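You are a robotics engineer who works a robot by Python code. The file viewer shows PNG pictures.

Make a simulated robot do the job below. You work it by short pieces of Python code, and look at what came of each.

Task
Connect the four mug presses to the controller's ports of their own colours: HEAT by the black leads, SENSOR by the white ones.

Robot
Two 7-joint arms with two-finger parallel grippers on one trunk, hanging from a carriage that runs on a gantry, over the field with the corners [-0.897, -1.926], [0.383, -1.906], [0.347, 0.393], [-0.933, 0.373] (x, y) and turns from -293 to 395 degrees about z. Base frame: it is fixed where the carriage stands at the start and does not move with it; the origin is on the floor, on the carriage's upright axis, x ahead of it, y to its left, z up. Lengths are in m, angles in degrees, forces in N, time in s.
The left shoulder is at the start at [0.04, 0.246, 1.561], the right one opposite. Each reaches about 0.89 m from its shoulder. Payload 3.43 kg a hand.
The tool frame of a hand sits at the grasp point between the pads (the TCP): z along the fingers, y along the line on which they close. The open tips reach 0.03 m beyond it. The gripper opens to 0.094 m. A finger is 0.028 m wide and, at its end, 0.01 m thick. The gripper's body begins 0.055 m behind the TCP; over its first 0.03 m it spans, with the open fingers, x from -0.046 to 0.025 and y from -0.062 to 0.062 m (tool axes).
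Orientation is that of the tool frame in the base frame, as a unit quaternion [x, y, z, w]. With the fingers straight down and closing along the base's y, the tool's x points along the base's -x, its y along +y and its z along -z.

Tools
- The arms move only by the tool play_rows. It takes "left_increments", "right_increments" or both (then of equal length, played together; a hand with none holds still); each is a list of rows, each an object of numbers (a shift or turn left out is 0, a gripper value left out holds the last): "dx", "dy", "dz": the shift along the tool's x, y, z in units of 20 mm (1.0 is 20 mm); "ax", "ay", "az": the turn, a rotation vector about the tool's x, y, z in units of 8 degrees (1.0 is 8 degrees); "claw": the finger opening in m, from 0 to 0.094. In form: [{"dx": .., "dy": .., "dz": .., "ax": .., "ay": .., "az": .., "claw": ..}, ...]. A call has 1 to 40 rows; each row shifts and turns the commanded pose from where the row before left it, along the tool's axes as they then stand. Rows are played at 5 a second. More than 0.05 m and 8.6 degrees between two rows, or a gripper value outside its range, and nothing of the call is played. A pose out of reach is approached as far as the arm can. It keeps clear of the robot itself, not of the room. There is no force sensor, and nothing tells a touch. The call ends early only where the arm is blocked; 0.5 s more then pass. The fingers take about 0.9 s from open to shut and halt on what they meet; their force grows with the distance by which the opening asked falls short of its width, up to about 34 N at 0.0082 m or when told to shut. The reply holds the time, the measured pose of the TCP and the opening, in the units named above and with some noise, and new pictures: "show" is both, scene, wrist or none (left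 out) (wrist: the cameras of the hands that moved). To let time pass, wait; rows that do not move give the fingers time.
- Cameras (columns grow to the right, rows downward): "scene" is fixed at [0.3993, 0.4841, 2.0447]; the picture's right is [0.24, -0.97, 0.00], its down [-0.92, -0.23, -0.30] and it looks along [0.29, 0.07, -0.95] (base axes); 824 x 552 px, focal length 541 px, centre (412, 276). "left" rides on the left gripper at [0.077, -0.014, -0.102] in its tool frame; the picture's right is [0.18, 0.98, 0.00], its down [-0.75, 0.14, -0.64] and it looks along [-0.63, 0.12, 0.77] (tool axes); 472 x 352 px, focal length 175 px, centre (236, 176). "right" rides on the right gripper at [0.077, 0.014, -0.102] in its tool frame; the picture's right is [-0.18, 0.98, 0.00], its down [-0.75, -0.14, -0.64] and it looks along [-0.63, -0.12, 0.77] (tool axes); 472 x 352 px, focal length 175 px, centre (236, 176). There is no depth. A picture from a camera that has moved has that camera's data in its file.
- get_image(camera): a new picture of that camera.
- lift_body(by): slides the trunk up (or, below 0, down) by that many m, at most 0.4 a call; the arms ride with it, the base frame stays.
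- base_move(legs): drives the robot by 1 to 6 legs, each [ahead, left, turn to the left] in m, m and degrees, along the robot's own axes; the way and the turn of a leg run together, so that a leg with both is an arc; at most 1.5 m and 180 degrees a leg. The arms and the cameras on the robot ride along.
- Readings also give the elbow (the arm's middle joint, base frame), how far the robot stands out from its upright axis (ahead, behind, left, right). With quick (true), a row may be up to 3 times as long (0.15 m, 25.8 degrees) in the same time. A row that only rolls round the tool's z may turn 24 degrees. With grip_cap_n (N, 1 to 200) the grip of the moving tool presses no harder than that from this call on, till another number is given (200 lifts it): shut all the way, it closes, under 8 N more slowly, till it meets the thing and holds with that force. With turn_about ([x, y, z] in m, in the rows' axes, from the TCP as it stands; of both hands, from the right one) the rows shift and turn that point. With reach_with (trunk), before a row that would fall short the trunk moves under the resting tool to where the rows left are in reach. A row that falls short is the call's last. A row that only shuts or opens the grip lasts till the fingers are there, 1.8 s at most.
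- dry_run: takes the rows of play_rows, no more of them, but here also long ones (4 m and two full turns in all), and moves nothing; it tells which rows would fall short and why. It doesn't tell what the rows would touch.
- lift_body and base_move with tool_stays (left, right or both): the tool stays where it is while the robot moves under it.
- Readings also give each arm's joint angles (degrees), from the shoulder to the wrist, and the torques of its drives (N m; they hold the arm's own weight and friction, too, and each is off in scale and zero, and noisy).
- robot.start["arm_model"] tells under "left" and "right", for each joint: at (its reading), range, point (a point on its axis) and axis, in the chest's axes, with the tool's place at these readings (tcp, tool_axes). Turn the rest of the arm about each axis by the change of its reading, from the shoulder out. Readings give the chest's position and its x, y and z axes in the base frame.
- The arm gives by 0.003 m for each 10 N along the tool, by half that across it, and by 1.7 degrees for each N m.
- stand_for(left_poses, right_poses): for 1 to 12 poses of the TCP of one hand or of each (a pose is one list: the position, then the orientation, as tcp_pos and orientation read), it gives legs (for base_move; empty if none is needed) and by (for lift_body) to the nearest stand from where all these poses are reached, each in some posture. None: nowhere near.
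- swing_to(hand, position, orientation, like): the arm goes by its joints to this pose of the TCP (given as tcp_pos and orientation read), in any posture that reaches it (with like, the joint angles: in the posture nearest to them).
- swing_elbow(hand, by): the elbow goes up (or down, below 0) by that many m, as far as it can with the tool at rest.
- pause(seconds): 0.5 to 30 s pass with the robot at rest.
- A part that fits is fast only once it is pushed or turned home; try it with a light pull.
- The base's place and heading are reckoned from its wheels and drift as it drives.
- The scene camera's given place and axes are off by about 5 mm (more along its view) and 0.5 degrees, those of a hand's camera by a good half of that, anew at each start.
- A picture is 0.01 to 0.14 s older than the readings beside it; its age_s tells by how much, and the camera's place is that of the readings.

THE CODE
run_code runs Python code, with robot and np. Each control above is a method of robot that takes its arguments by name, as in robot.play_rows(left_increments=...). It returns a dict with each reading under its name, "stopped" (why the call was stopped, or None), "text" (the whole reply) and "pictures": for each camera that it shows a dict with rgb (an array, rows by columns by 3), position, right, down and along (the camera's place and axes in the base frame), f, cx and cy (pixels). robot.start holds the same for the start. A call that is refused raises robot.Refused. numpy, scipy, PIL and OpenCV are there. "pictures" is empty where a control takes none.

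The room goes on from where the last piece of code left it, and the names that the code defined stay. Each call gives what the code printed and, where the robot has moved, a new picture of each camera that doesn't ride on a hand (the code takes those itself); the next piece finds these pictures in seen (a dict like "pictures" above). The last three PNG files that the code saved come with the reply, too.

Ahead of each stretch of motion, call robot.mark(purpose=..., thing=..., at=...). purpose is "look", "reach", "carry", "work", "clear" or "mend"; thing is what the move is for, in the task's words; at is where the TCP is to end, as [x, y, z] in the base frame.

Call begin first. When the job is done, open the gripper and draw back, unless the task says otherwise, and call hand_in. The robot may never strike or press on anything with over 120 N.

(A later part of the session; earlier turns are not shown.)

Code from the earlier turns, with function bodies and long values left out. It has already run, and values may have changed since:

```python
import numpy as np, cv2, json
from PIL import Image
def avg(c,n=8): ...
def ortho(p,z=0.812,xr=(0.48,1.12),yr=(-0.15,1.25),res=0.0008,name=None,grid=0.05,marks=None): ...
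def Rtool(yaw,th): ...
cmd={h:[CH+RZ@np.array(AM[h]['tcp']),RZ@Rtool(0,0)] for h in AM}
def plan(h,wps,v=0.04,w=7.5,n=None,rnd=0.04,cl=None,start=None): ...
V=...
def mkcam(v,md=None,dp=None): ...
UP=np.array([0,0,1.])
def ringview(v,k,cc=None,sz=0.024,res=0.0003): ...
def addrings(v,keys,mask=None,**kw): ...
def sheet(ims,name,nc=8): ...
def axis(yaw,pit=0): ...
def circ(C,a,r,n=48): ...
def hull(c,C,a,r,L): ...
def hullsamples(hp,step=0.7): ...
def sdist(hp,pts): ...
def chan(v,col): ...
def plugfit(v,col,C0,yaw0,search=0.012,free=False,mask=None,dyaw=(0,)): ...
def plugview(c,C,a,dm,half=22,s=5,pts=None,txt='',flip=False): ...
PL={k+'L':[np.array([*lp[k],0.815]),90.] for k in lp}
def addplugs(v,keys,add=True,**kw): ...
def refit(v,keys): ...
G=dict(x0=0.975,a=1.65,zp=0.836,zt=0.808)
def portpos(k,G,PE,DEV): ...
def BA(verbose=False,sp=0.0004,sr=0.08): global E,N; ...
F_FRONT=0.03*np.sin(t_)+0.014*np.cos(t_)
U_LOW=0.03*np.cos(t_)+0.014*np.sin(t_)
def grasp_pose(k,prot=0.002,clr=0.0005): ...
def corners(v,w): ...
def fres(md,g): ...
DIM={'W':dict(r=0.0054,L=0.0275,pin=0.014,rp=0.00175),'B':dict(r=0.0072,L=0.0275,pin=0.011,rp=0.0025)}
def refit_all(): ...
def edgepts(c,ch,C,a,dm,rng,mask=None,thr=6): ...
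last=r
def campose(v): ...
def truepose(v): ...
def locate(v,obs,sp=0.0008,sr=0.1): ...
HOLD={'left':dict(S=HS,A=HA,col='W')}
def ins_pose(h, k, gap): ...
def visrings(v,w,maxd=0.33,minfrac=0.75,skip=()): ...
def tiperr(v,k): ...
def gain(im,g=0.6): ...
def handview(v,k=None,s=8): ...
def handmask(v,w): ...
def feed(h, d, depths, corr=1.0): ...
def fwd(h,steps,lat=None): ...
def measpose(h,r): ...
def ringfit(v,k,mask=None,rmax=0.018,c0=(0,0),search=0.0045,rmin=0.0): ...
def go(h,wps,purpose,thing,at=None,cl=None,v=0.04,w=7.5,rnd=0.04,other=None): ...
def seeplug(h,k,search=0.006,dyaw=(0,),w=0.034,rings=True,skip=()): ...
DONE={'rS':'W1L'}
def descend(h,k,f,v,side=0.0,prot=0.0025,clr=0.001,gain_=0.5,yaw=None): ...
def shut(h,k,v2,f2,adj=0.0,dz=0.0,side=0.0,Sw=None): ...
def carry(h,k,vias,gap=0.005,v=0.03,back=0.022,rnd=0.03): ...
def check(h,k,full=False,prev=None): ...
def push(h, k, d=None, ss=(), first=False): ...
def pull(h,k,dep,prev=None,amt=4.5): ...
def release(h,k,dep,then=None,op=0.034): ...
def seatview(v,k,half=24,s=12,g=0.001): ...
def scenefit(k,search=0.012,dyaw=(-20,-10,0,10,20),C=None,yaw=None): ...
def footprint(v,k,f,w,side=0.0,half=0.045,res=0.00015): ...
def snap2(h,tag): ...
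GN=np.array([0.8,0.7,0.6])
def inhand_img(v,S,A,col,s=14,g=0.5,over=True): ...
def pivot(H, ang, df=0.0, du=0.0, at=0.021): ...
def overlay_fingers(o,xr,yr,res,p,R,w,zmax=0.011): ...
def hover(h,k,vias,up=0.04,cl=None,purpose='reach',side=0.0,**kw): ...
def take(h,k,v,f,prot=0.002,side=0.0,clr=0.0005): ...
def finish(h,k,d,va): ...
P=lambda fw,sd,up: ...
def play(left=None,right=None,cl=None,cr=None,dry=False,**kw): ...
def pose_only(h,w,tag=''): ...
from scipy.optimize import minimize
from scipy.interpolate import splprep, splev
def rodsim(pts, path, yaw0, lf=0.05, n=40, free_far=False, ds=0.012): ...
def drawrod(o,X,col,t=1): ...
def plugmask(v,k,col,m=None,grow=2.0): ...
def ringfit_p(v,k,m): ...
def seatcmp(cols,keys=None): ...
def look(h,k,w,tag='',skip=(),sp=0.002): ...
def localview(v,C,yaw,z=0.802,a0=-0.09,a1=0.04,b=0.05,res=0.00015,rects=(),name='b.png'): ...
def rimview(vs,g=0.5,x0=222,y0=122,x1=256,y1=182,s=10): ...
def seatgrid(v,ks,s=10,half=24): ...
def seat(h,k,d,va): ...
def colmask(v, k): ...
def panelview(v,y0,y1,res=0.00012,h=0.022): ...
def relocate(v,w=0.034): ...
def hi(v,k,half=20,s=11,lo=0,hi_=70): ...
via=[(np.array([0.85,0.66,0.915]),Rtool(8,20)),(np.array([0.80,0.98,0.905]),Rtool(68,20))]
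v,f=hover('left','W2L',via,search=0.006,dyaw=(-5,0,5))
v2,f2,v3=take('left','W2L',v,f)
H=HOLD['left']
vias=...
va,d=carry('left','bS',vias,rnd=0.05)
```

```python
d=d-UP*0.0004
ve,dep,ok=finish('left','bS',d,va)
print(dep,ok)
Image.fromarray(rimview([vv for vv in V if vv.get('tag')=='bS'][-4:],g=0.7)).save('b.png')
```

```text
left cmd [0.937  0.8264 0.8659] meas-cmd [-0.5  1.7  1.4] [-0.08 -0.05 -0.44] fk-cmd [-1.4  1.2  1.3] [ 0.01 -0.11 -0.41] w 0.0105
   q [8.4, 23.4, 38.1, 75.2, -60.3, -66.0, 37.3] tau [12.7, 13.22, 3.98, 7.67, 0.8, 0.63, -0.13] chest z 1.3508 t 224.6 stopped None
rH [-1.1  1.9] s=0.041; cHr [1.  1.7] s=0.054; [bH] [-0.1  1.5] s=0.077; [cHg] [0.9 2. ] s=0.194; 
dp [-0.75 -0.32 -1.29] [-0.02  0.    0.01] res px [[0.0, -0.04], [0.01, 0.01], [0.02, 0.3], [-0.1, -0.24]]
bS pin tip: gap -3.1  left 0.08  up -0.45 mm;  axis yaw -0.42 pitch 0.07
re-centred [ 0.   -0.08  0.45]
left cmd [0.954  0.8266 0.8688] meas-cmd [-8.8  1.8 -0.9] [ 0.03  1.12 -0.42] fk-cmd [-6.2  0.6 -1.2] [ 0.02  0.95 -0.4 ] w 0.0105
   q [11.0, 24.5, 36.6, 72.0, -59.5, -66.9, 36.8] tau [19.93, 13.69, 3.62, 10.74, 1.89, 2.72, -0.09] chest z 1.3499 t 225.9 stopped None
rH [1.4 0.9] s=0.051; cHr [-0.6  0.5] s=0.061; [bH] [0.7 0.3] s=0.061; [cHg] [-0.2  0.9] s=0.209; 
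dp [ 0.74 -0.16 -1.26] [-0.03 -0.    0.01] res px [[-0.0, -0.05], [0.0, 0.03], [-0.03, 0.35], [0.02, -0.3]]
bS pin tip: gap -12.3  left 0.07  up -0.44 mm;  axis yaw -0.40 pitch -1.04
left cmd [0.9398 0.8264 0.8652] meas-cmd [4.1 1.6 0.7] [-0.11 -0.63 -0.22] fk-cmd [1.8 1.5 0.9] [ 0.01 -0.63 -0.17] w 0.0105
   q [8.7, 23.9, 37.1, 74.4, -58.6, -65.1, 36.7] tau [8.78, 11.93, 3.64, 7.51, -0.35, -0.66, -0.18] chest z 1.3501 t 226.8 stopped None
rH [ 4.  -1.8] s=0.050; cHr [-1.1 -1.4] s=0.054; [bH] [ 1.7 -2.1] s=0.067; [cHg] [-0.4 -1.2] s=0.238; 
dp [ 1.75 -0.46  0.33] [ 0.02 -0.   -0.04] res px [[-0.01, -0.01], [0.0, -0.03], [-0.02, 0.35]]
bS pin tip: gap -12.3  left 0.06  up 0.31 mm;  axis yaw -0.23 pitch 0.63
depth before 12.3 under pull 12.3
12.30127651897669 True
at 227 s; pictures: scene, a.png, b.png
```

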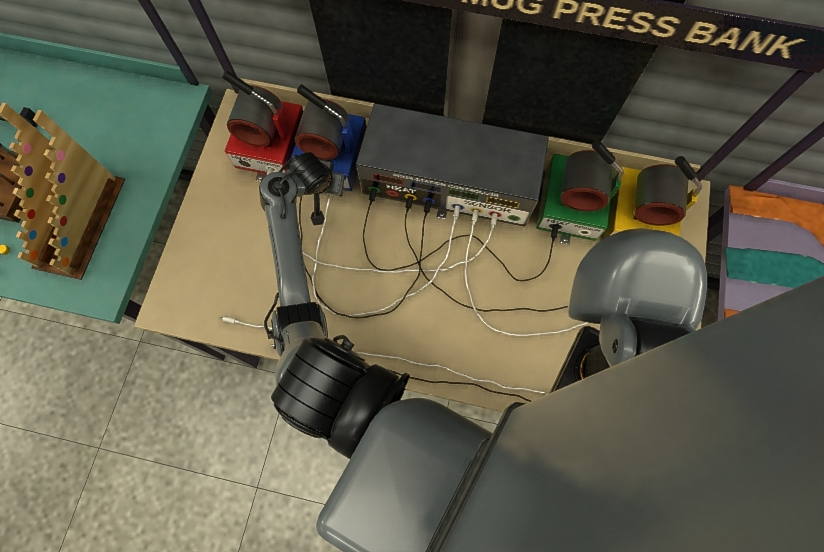

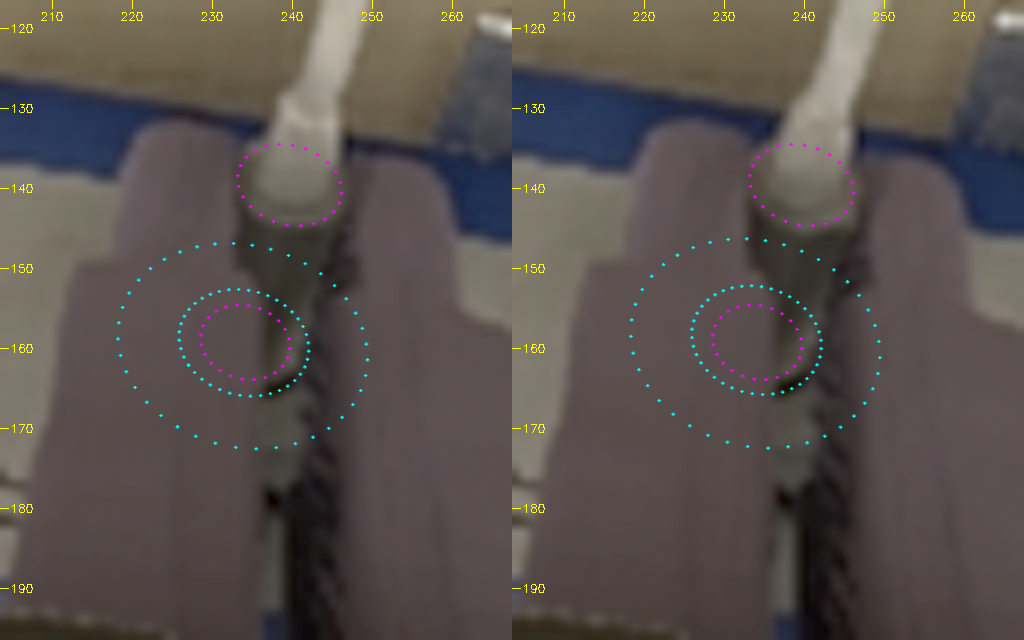

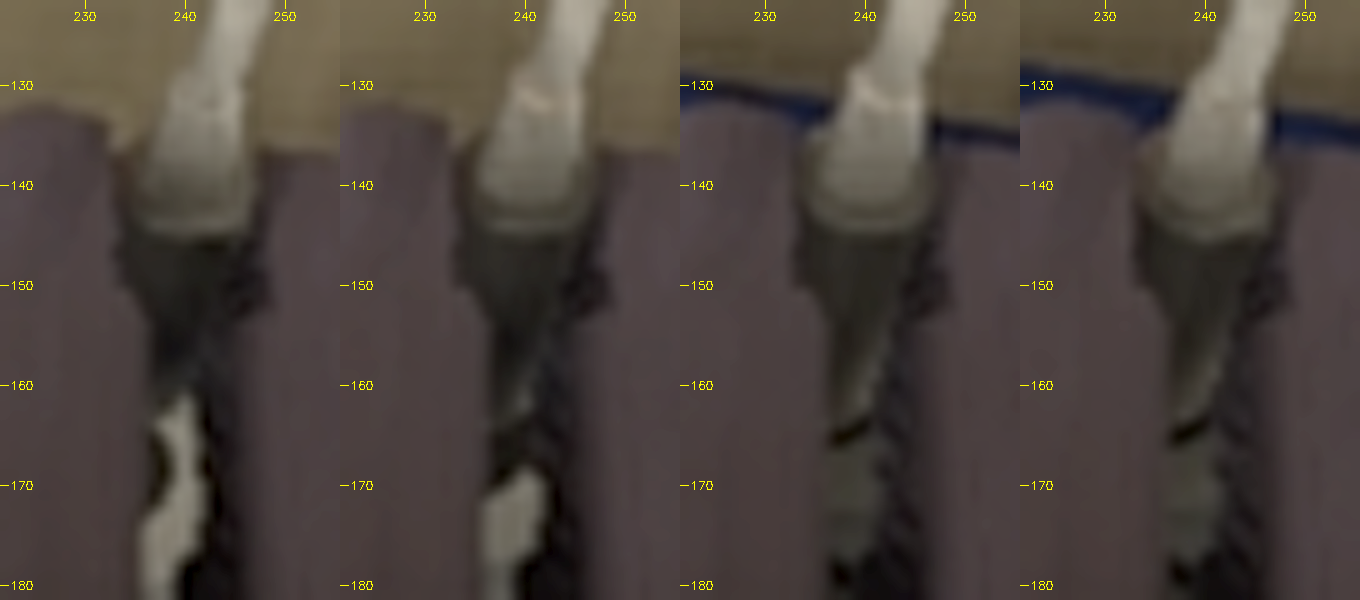

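```python
v=release('left','bS',dep)
S1=avg('scene',6); S1['h']='scene'
base=ortho(mkcam(S1),z=0.803,name='b.png')
u=[vv for vv in V if vv.get('tag')=='W3R'][0]
ortho(mkcam(u),z=0.803,xr=(0.5,0.72),yr=(0.0,0.36),res=0.0003,name='a.png',marks=[PL['W4R'][0],PL['B4R'][0]])
print(DONE)
```

```text
left cmd [0.9143 0.826  0.8961] meas-cmd [0.9 0.8 0.2] [-0.23 -0.27 -0.24] fk-cmd [-0.1  0.5 -0. ] [-0.15 -0.36 -0.13] w 0.0336
   q [9.7, 19.5, 46.3, 81.8, -74.1, -72.6, 44.1] tau [12.03, 12.08, 2.17, 7.92, 0.27, 0.17, -0.15] chest z 1.3499 t 228.5 stopped None
dp [-0.18  0.08 -0.2 ] [ 0.01  0.   -0.01] res px [[0.0, 0.01], [0.01, -0.02]]
{'rS': 'W1L', 'cHg': 'B1L', 'cSr': 'W1R', 'gH': 'B1R', 'cSy': 'W3L', 'cSb': 'W2R', 'cHb': 'B3R', 'bH': 'B3L', 'yH': 'B2R', 'yS': 'W3R', 'cHy': 'B2L', 'bS': 'W2L'}
at 229 s; pictures: scene, c.png, b.png, a.png
```

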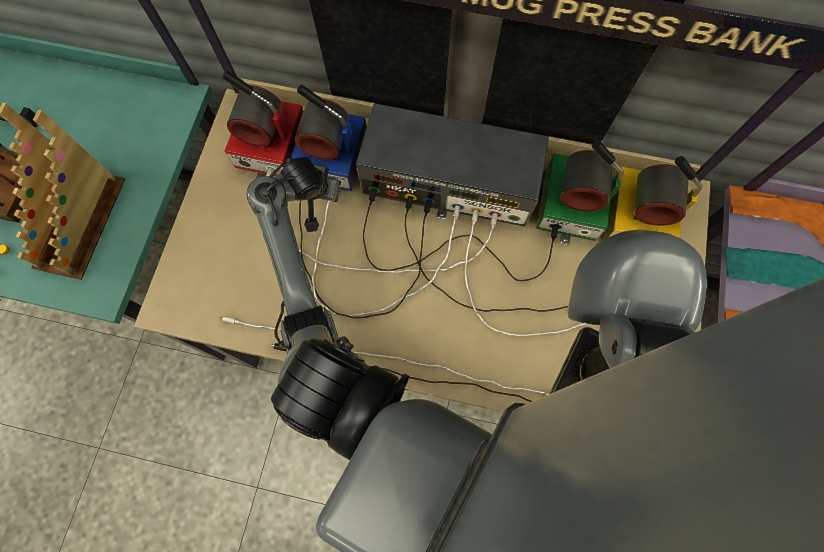

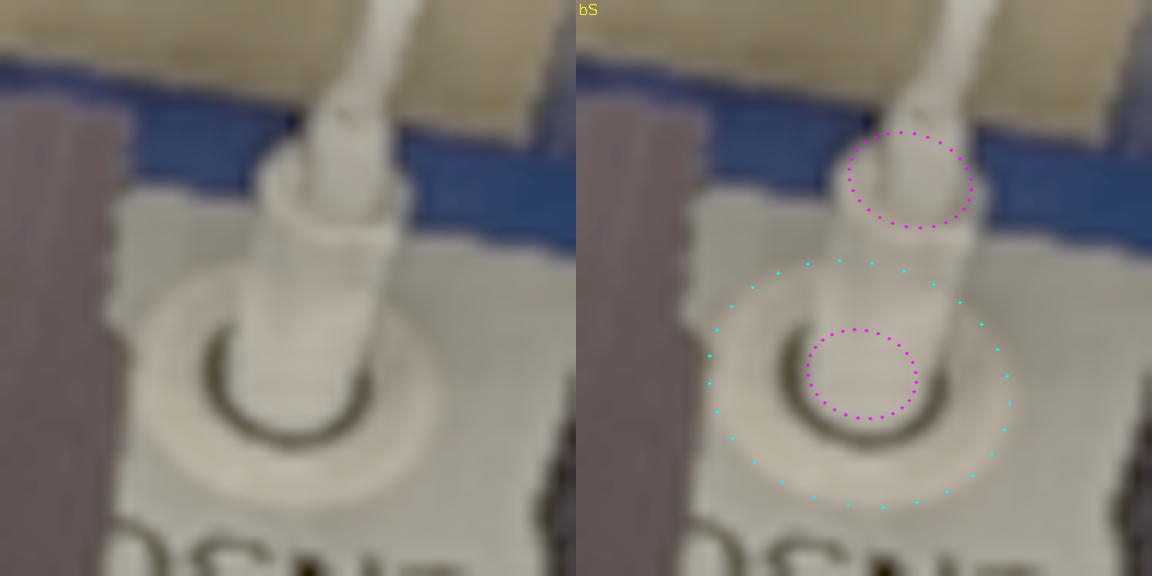

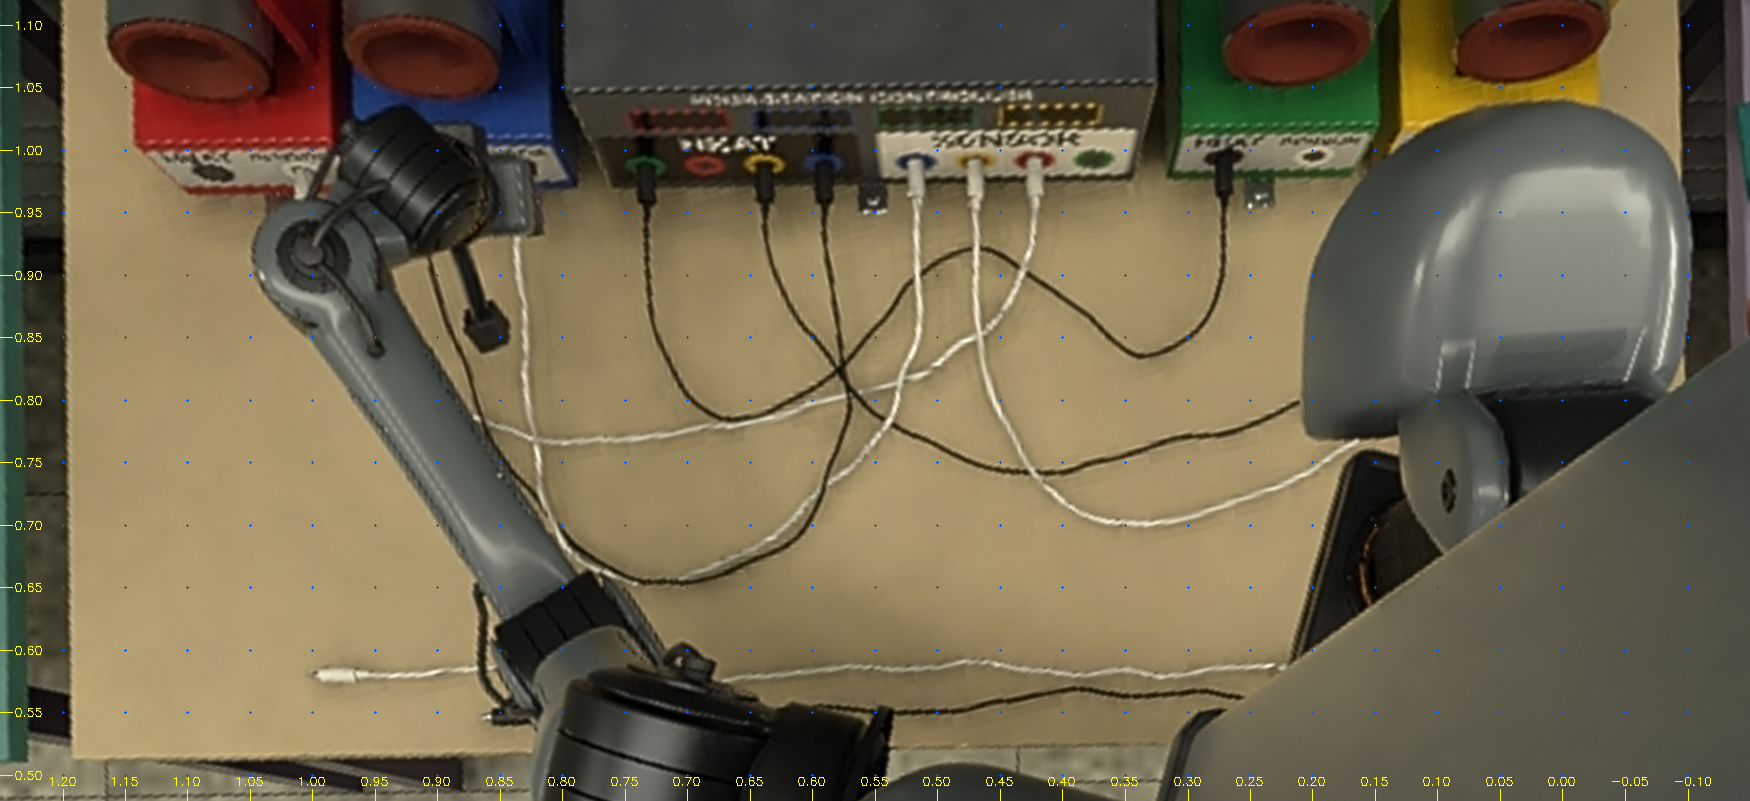

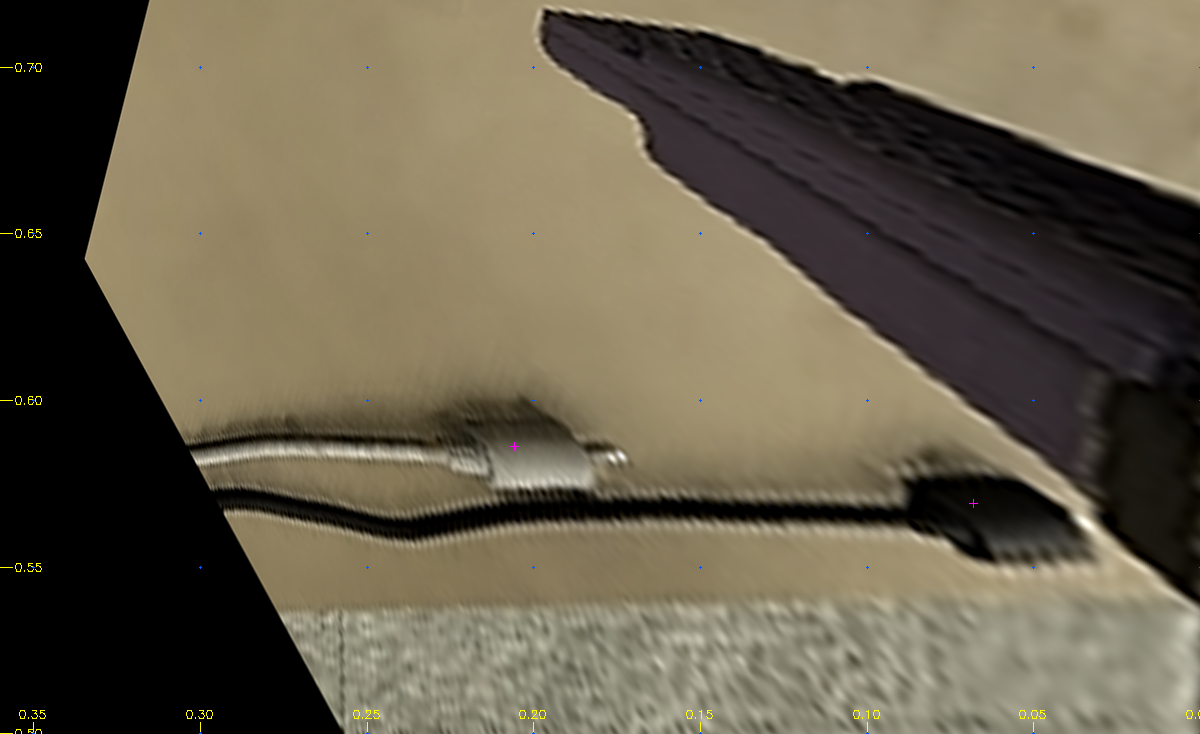

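```python
def resamp(pts,n):
    pts=np.array(pts,float); tck,u=splprep(pts.T,s=0,k=3); Q=np.array(splev(np.linspace(0,1,600),tck)).T
    s=np.r_[0,np.cumsum(np.linalg.norm(np.diff(Q,axis=0),axis=1))]; t=np.linspace(0,s[-1],n+1)
    return np.c_[np.interp(t,s,Q[:,0]),np.interp(t,s,Q[:,1])],s[-1]
def rodsim2(pts,path,yaw0,lf=0.11,n=30,fixed=False,mp=0.25,ds=0.015):
    # pts: from the held end to the far end; yaw = direction of the held plug's pin
    X,L=resamp(pts,n); l=L/n; th=np.unwrap(np.arctan2(*np.diff(X,axis=0)[:,::-1].T)); xe=X[-1].copy(); te=th[-1]
    pos=lambda th,x0:x0+l*np.cumsum(np.c_[np.cos(th),np.sin(th)],0)
    sn=np.arange(1,n+1)*l; mu=l/lf**3*np.clip((sn-0.06)/0.06,0,1)
    if fixed: mu*=np.clip((L-sn-0.06)/0.06,0,1)
    else: mu[-2:]+=mp/2/lf**3
    off=th[0]-np.radians(yaw0+180); off=2*np.pi*np.round(off/(2*np.pi))
    path=np.array([(*X[0],yaw0)]+list(path),float); sp=np.r_[0,np.cumsum(np.linalg.norm(np.diff(path[:,:2],axis=0),axis=1)+1e-4)]
    out=[X]
    for t in np.linspace(0,sp[-1],int(sp[-1]/ds)+2)[1:]:
        tg=np.array([np.interp(t,sp,path[:,j]) for j in range(3)]); Xo=out[-1][1:]; t0=np.radians(tg[2]+180)+off
        def fun(th):
            X=pos(th,tg[:2]); dth=np.diff(np.r_[t0,th,te if fixed else th[-1]]); D=X-Xo; r=np.sqrt((D**2).sum(1)+2e-4**2)
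            En=0.5*(dth**2).sum()/l+(mu*r).sum(); F=mu[:,None]*D/r[:,None]
            if fixed: e=X[-1]-xe; En+=0.5*3e5*e@e; F[-1]+=3e5*e
            Fc=np.cumsum(F[::-1],0)[::-1]
            return En,(dth[:-1]-dth[1:])/l+l*(-Fc[:,0]*np.sin(th)+Fc[:,1]*np.cos(th))
        th=minimize(fun,th,jac=True,method='BFGS',options=dict(maxiter=500,gtol=1e-3)).x
        out.append(np.vstack([tg[:2],pos(th,tg[:2])]))
    return out
W4=[(0.587,0.22),(0.585,0.27),(0.58,0.32),(0.586,0.38),(0.591,0.47),(0.587,0.56),(0.578,0.66),(0.585,0.76),(0.585,0.86),(0.581,0.94),(0.58,0.99)]
B4=[(0.548,0.826),(0.548,0.78),(0.55,0.70),(0.553,0.6),(0.551,0.52),(0.568,0.39),(0.564,0.33),(0.568,0.29),(0.562,0.24),(0.567,0.18),(0.568,0.10),(0.569,0.055)]
o=base.copy()
for lf,c in ((0.08,(255,0,0)),(0.14,(0,0,255))):
    out=rodsim2(W4,[(0.62,0.195,-80),(0.72,0.18,-50),(0.83,0.195,-15),(0.89,0.207,0),(0.935,0.207,0)],-89,lf=lf)
    for X in out[::5]: drawrod(o,X,c)
    drawrod(o,out[-1],c,2); print(min(X[:,0].min() for X in out),out[-1][-1])
    X=out[-1][::-1][1:]; yw=np.degrees(np.arctan2(*(X[0]-X[1])[::-1]))
    out2=rodsim2(X,[(X[0,0]+0.05,X[0,1]-0.01,yw-15),(0.76,0.68,45),(0.83,0.52,12),(0.86,0.39,0),(0.89,0.378,0),(0.935,0.378,0)],yw,lf=lf,fixed=True)
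    c2=(0,150,0) if lf<0.1 else (0,200,200)
    for X in out2[::7]: drawrod(o,X,c2)
    drawrod(o,out2[-1],c2,2); print(min(X[:,0].min() for X in out2))
Image.fromarray(o).save('b.png')
o=base.copy()
for lf,c in ((0.08,(255,0,0)),(0.14,(0,0,255))):
    out=rodsim2(B4,[(0.56,0.90,88),(0.65,1.02,60),(0.78,1.07,20),(0.88,1.063,0),(0.925,1.062,0)],92,lf=lf)
    for X in out[::7]: drawrod(o,X,c)
    drawrod(o,out[-1],c,2); print(min(X[:,0].min() for X in out),out[-1][-1])
Image.fromarray(o).save('a.png')
```

```text
0.5780542664596122 [0.5837 0.8692]
0.5811720780110816
0.5780542664596122 [0.5825 0.8603]
0.5775607835580411
0.547919423840131 [0.5768 0.3907]
0.547919423840131 [0.575  0.4016]
at 229 s; pictures: b.png, a.png
```

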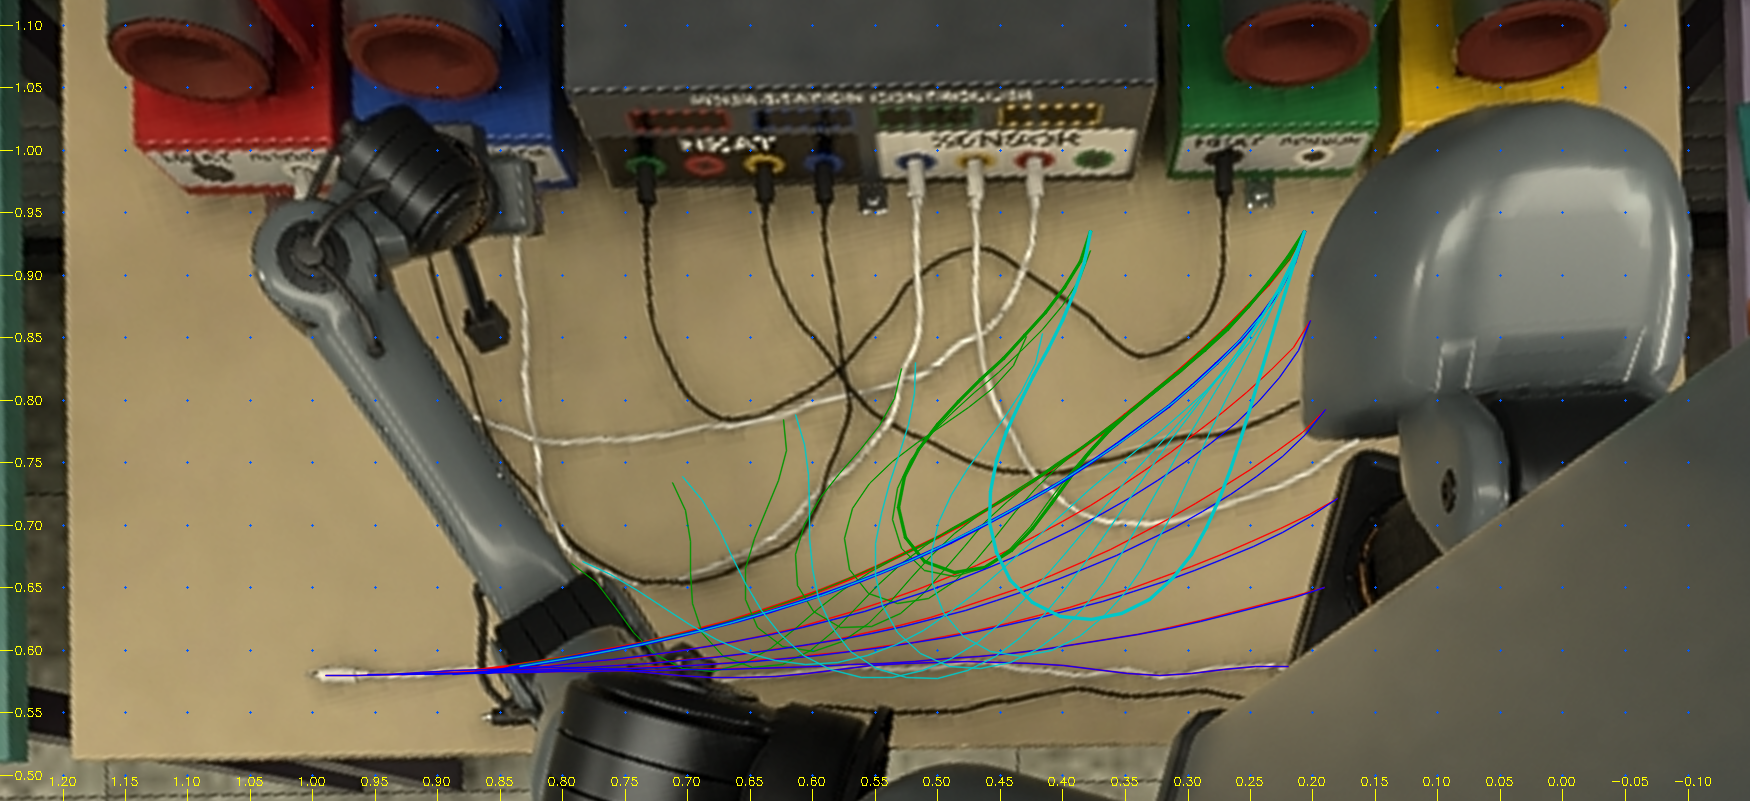

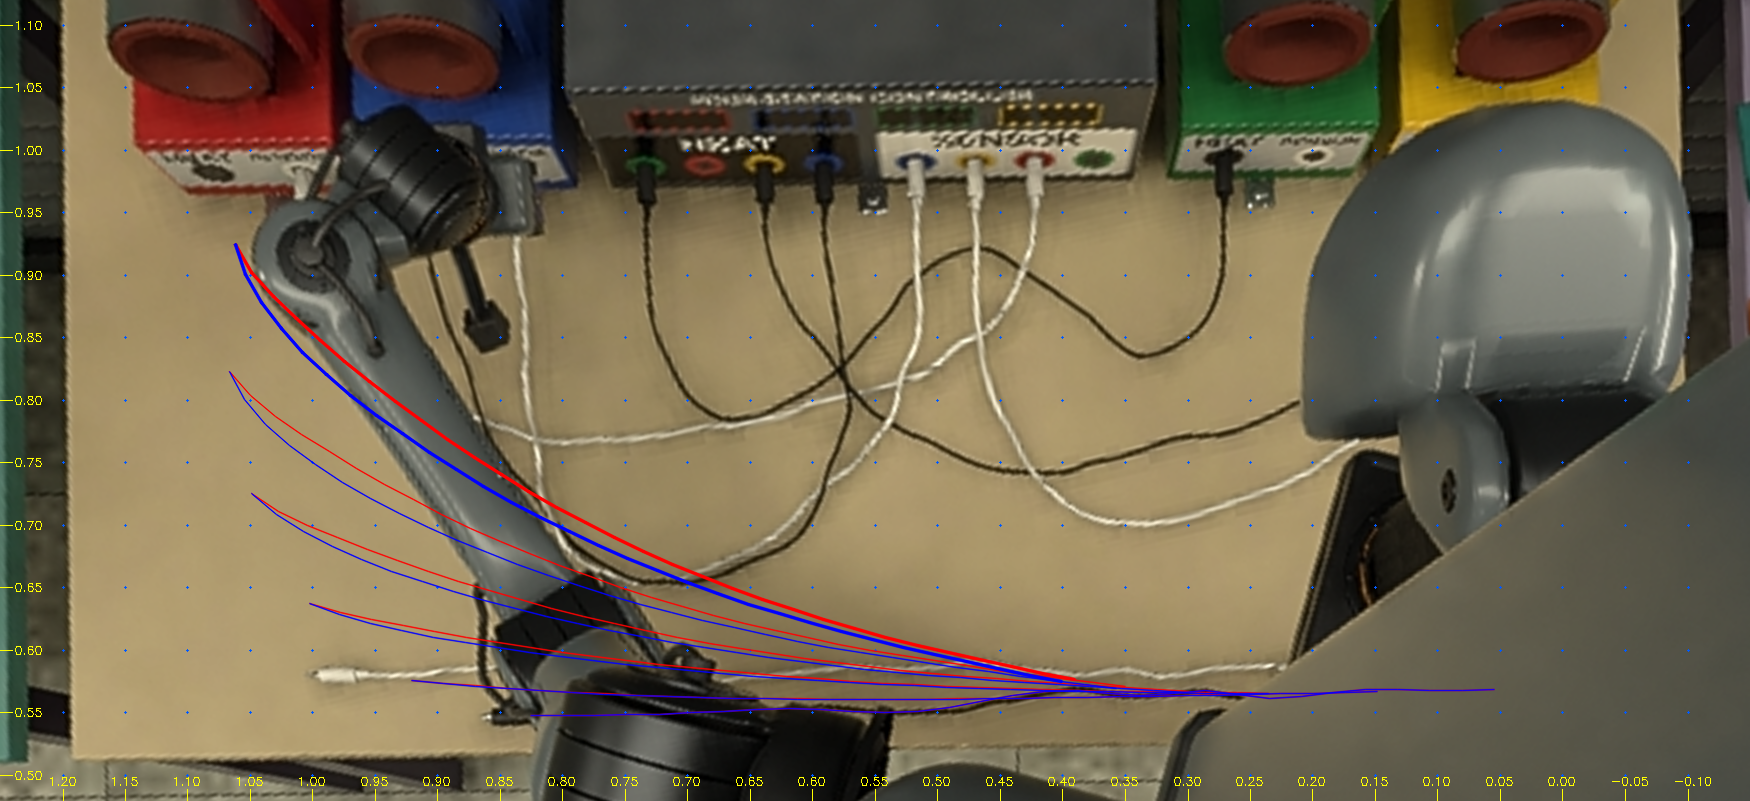

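```python
PL['W4R']=[np.array([0.587,0.205,0.8052]),-89.0]
g=grasp_pose('W4R'); hv=(g[0]-axis(-89)*0.008+UP*0.04,g[1])
via=[(np.array([0.84,0.76,0.915]),Rtool(-8,20)),(np.array([0.66,0.40,0.91]),Rtool(-70,20))]
pl=plan('left',via+[hv]); pl2=plan('left',[g],v=0.02,start=hv)
r=play(left=pl+pl2,dry=True); print(r['text'][:600])
HOLDsave=dict(HOLD['left'])
cv=[(np.array([0.60,0.212,0.858]),Rtool(-86,20)),(np.array([0.72,0.185,0.870]),Rtool(-52,20)),(np.array([0.83,0.195,0.872]),Rtool(-15,20)),ins_pose('left','gS',0.017),ins_pose('left','gS',-0.01)]
pl3=plan('left',cv,v=0.045,start=g)
print(len(pl),len(pl2),len(pl3))
r=play(left=pl+pl2+pl3,dry=True) if len(pl+pl2+pl3)<=40 else None
print(r['text'][:600] if r else 'too long')
```

```text
DRY 23 every row is in reach
every row is in reach
19 4 15
DRY 38 every row is in reach
every row is in reach
at 229 s; pictures: scene
```

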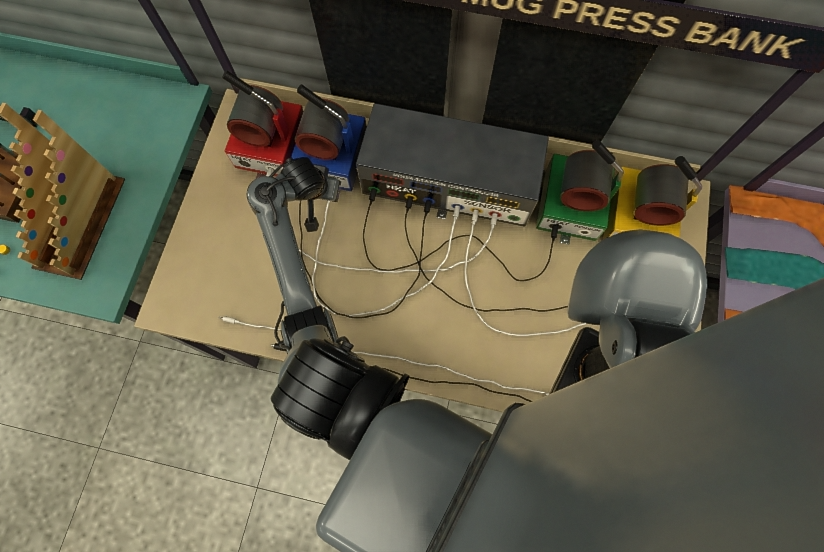

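```python
v,f=hover('left','W4R',via,cl=0.026,side=0.0055,search=0.006,dyaw=(-5,0,5))
w=last['left_grip_width']
localview(v,f['C'],f['yaw'],a0=-0.05,a1=0.04,b=0.04,res=0.00012,rects=[(-0.016,0.0,0.0055+w/2,0.0055+w/2+0.009),(-0.016,0.0,0.0055-w/2,0.0055-w/2-0.009)])
```

```text
DRY 19 every row is in reach
left cmd [0.5922 0.2245 0.8733] meas-cmd [ 2.4  1.1 -1.1] [ 0.04 -0.07  0.  ] fk-cmd [ 1.2  0.6 -0.7] [ 0.18 -0.01  0.02] w 0.0257
   q [34.9, 12.7, -75.3, 101.5, -69.6, -52.5, 77.8] tau [13.57, -4.27, 6.88, 6.67, 0.63, 0.2, -0.2] chest z 1.3514 t 234.2 stopped None
W4R was [0.587  0.205  0.8052] -89.0 now [0.5864 0.2044 0.8052] -89.9 rms 0.15 n 48
true-cmd [ 1.1  0.5 -0.8] tip clearance 39.7
at 234 s; pictures: scene, a.png, b.png
```

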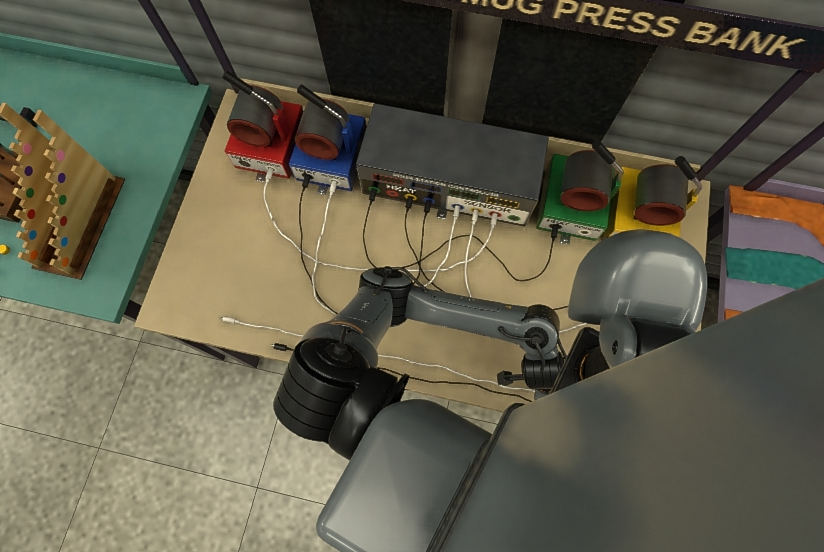

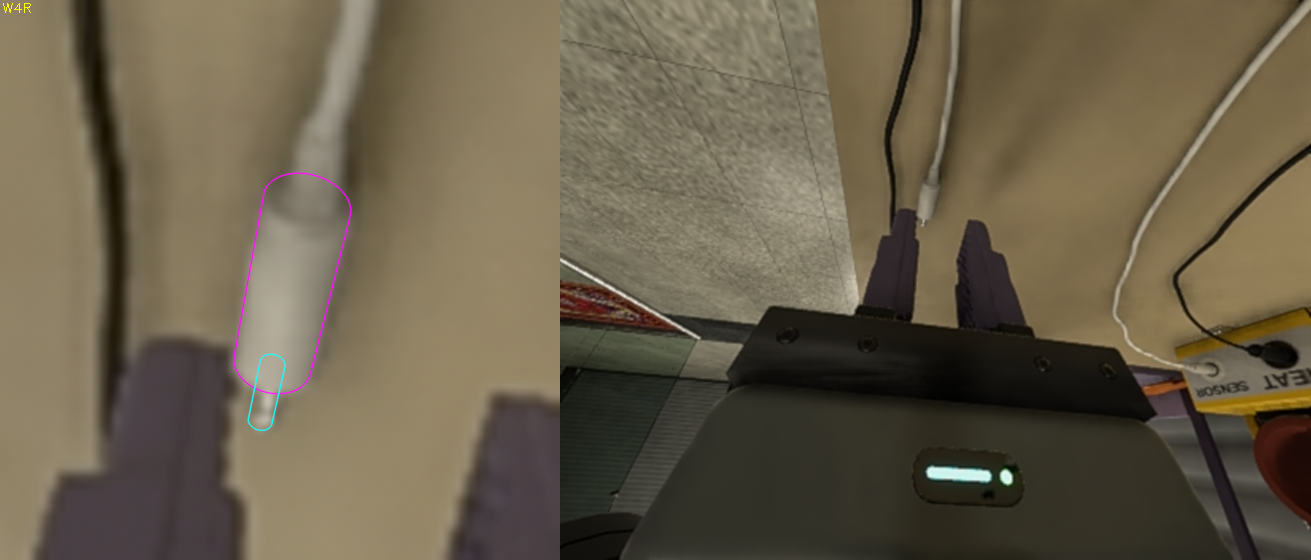

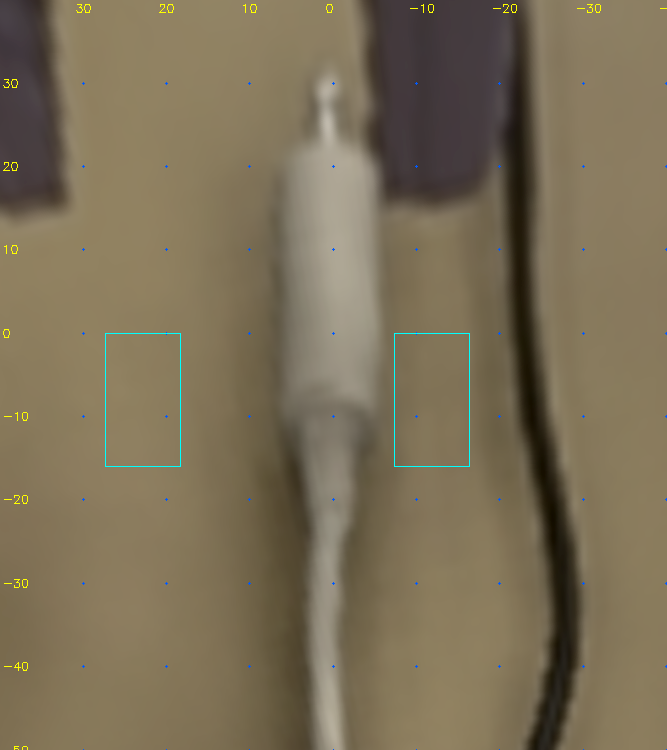

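```python
def take(h,k,v,f,prot=0.002,side=0.0,clr=0.0005,back=0.0):
    w=last[h+'_grip_width']
    PL[k]=[f['C'].copy(),f['yaw']]
    g=grasp_pose(k,prot=prot,clr=clr); e=truepose(v)[0]-cmd[h][0]
    tgt=(g[0]+side*g[1][:,1]-GN*e,g[1]); pl=plan(h,[tgt],v=0.02)
    if 'every row is in reach' not in play(**{h:pl},dry=True)['text']: return None,None,None
    play(**{h:pl})
    v2,f2=seeplug(h,k,search=0.003,w=w)
    a=axis(f['yaw']); da=(f2['C']-f['C'])@a; print('low minus hover along axis %.1f'%(da*1e3))
    if k[0]=='W':
        f2['C']=f2['C']-a*da*(1.0 if abs(da)>0.0025 else 0.5); f2['yaw']=f['yaw']
    p,R=truepose(v2); a=axis(f2['yaw']); pr=(f2['C']-p)@a+DIM[k[0]]['L']/2-F_FRONT; cl_=p[2]-U_LOW-G['zt']
    print('protrusion %.1f side %.1f'%(pr*1e3,(f2['C']-p)@R[:,1]*1e3))
    if abs(pr-prot)>0.004 or cl_>0.0022: print('CHECK'); return v2,f2,None
    adj=pr-prot if abs(pr-prot)>0.0004 else 0.0; dz=-(cl_-0.0001) if cl_>0.0005 else 0.0
    v3=shut(h,k,v2,f2,adj=adj,dz=dz,side=back)
    w=last[h+'_grip_width']; ok=(0.0095<w<0.012) if k[0]=='W' else (0.0125<w<0.015)
    return v2,f2,(v3 if ok else None)
v2,f2,v3=take('left','W4R',v,f,side=0.004,back=-0.002)
print(v3 is not None, last['left_grip_width'])
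```

```text
DRY 4 every row is in reach
left cmd [0.5895 0.2155 0.8337] meas-cmd [ 1.7 -0.4  1.8] [ 0.05 -0.07 -0.01] fk-cmd [ 0.4 -0.8  1.5] [ 0.09  0.06 -0.14] w 0.0257
   q [33.8, 12.2, -79.0, 95.5, -58.4, -51.1, 67.3] tau [12.77, -4.33, 6.18, 7.46, 0.51, 0.1, -0.23] chest z 1.3514 t 235.4 stopped None
W4R was [0.5864 0.2044 0.8052] -89.9 now [0.5864 0.2028 0.8052] -90.7 rms 0.12 n 30
true-cmd [ 0.3 -1.   1.6] tip clearance 2.5
low minus hover along axis 1.7
protrusion 1.5 side -3.4
CHECK
False 0.0257
at 235 s; pictures: scene, a.png
```

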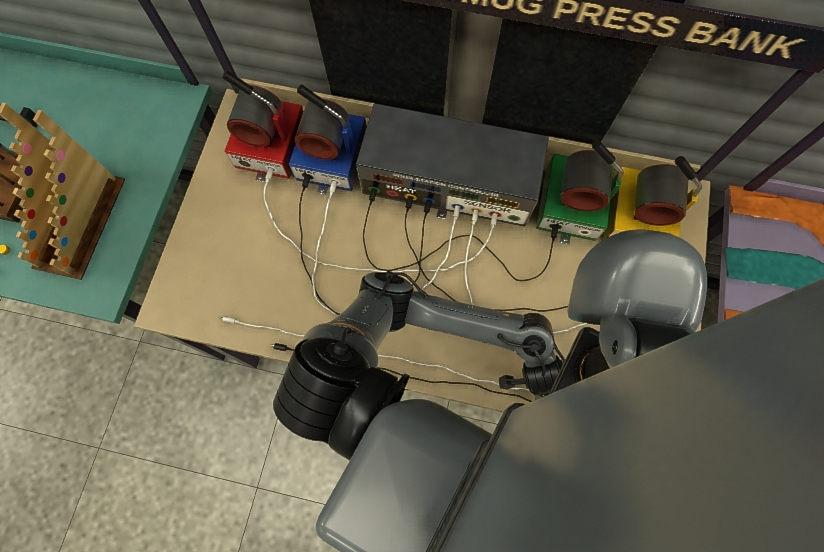

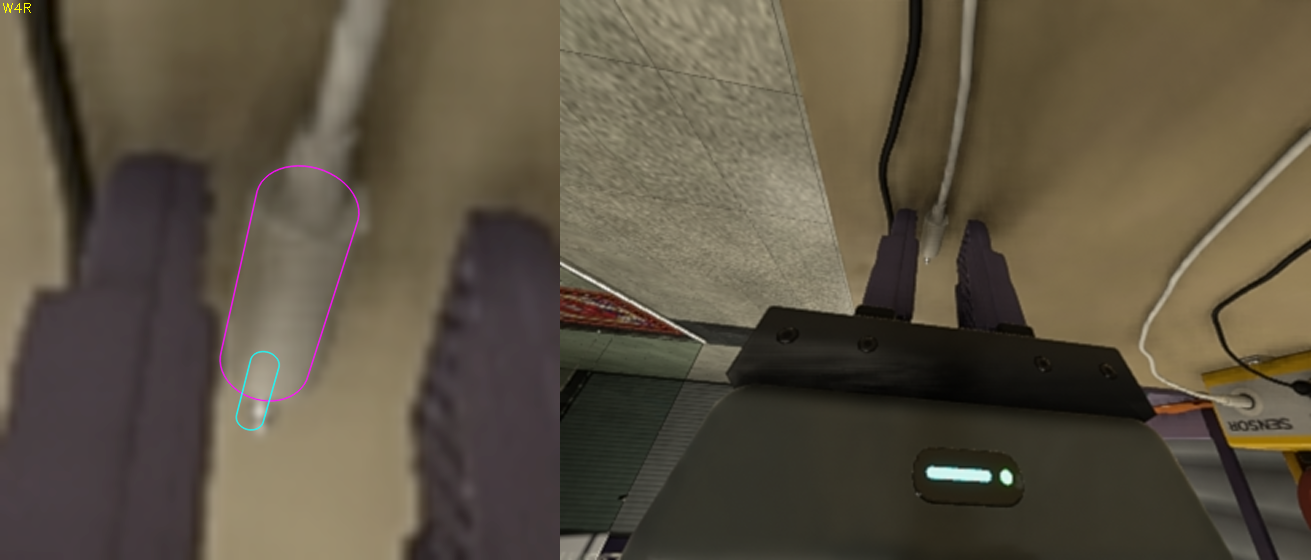

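```python
v3=shut('left','W4R',v2,f2,adj=-0.0004,dz=-0.0014,side=-0.0015)
print(last['left_grip_width'])
Image.fromarray(rimview([v3]+[vv for vv in V if vv.get('tag') in ('W2L shut','W2R shut','W1R shut')],g=0.8)).save('b.png')
```

```text
left cmd [0.588  0.2159 0.8323] meas-cmd [ 1.9 -0.2 -0. ] [ 0.21 -0.07 -0.01] fk-cmd [0.2 0.  0.2] [ 0.23  0.04 -0.2 ] w 0.0108
   q [33.6, 12.3, -79.3, 95.4, -57.9, -51.2, 66.9] tau [12.25, -4.05, 6.41, 6.79, 0.43, 0.21, -0.21] chest z 1.3514 t 236.3 stopped None
shoulder in tool [-0.0153  0.      0.0345] lean 19.78 protrusion 2.7 clearance -0.3
0.0108
at 236 s; pictures: scene, a.png, b.png
```

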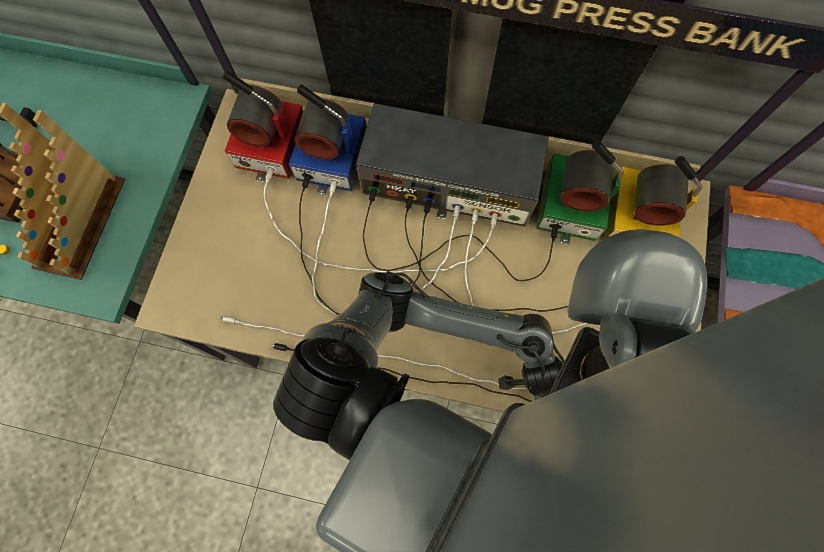

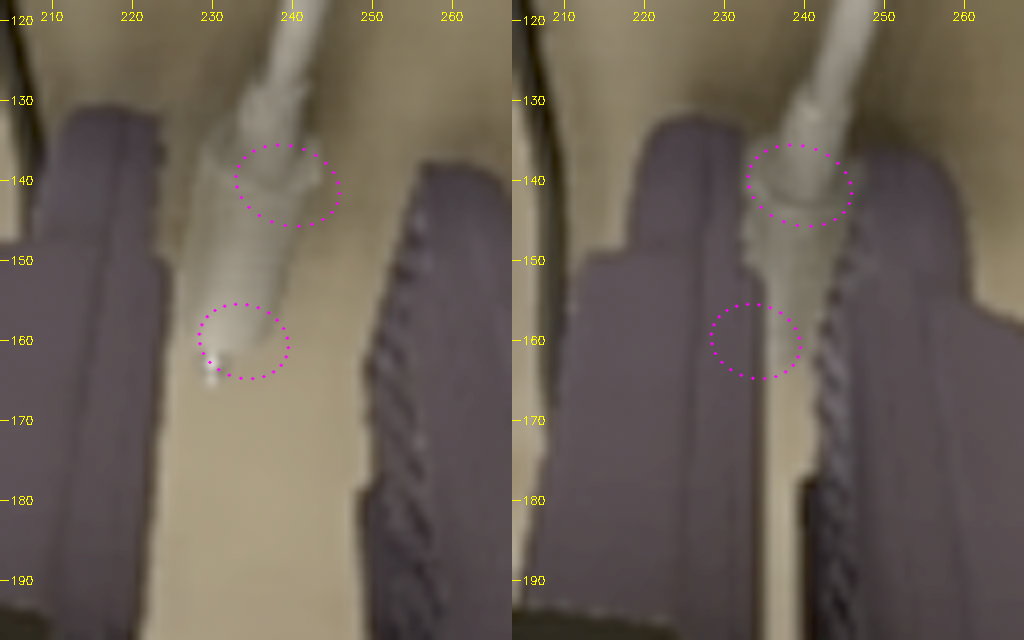

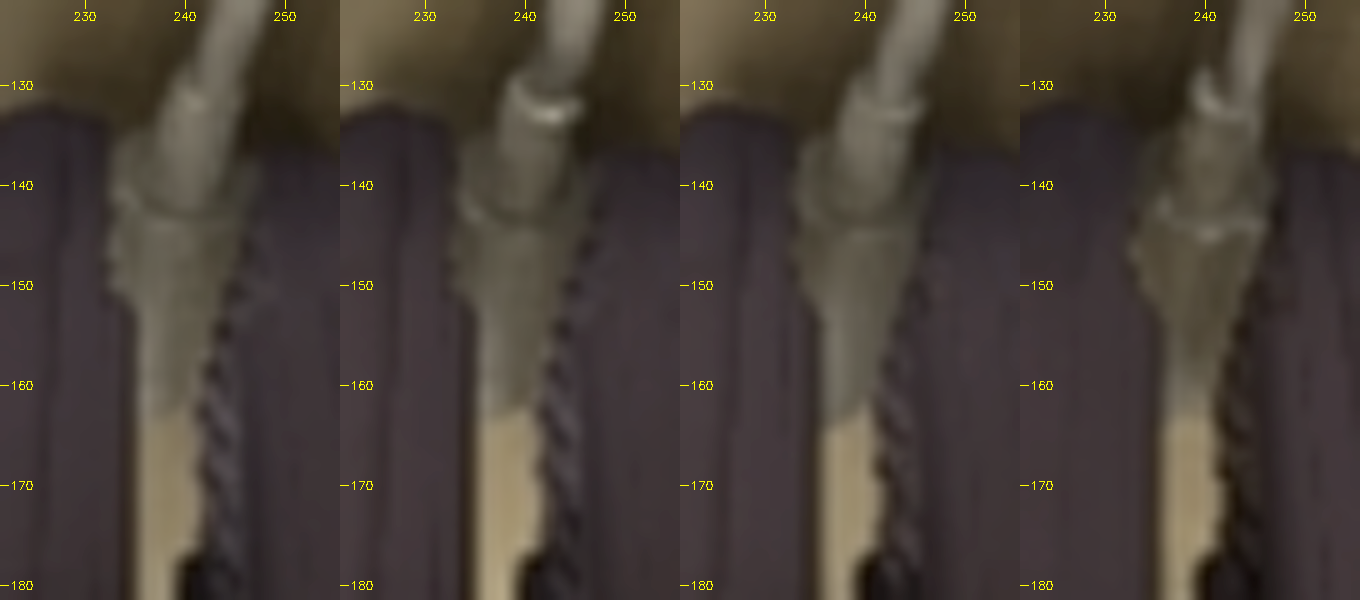

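```python
H=HOLD['left']; H['S']=np.array([-0.0139,0,0.0348]); H['A']=np.array([-np.cos(np.radians(20)),0,np.sin(np.radians(20))])
vias=[(np.array([0.596,0.208,0.856]),Rtool(-87,20)),(np.array([0.72,0.180,0.870]),Rtool(-56,20)),(np.array([0.83,0.192,0.873]),Rtool(-20,20))]
va,d=carry('left','gS',vias,rnd=0.05)
Image.fromarray(rimview([v3,va],g=0.8)).save('b.png')
```

```text
DRY 16 every row is in reach
left cmd [0.9366 0.2066 0.8666] meas-cmd [0.7 1.1 0.9] [ 0.26  0.08 -0.38] fk-cmd [ 0.7 -0.4  3.1] [ 0.1   0.08 -0.2 ] w 0.0107
   q [50.5, -6.6, -52.3, 39.5, -40.2, -63.2, 100.4] tau [22.72, -4.7, 4.49, 7.35, 0.41, -0.06, -0.12] chest z 1.3514 t 239.8 stopped None
cSg [ 1.5 -1. ] s=0.021; [gH] [ 0.9 -1.1] s=0.067; [yH] [ 0.6 -1. ] s=0.071; 
dp [ 0.5  -0.78  0.67] [-0.01 -0.   -0.02] res px [[-0.02, -0.01], [0.17, 0.13], [-0.09, -0.03]]
gS pin tip: gap 5.4  left -0.79  up 1.49 mm;  axis yaw -0.31 pitch -0.07
at 240 s; pictures: scene, a.png, b.png
```

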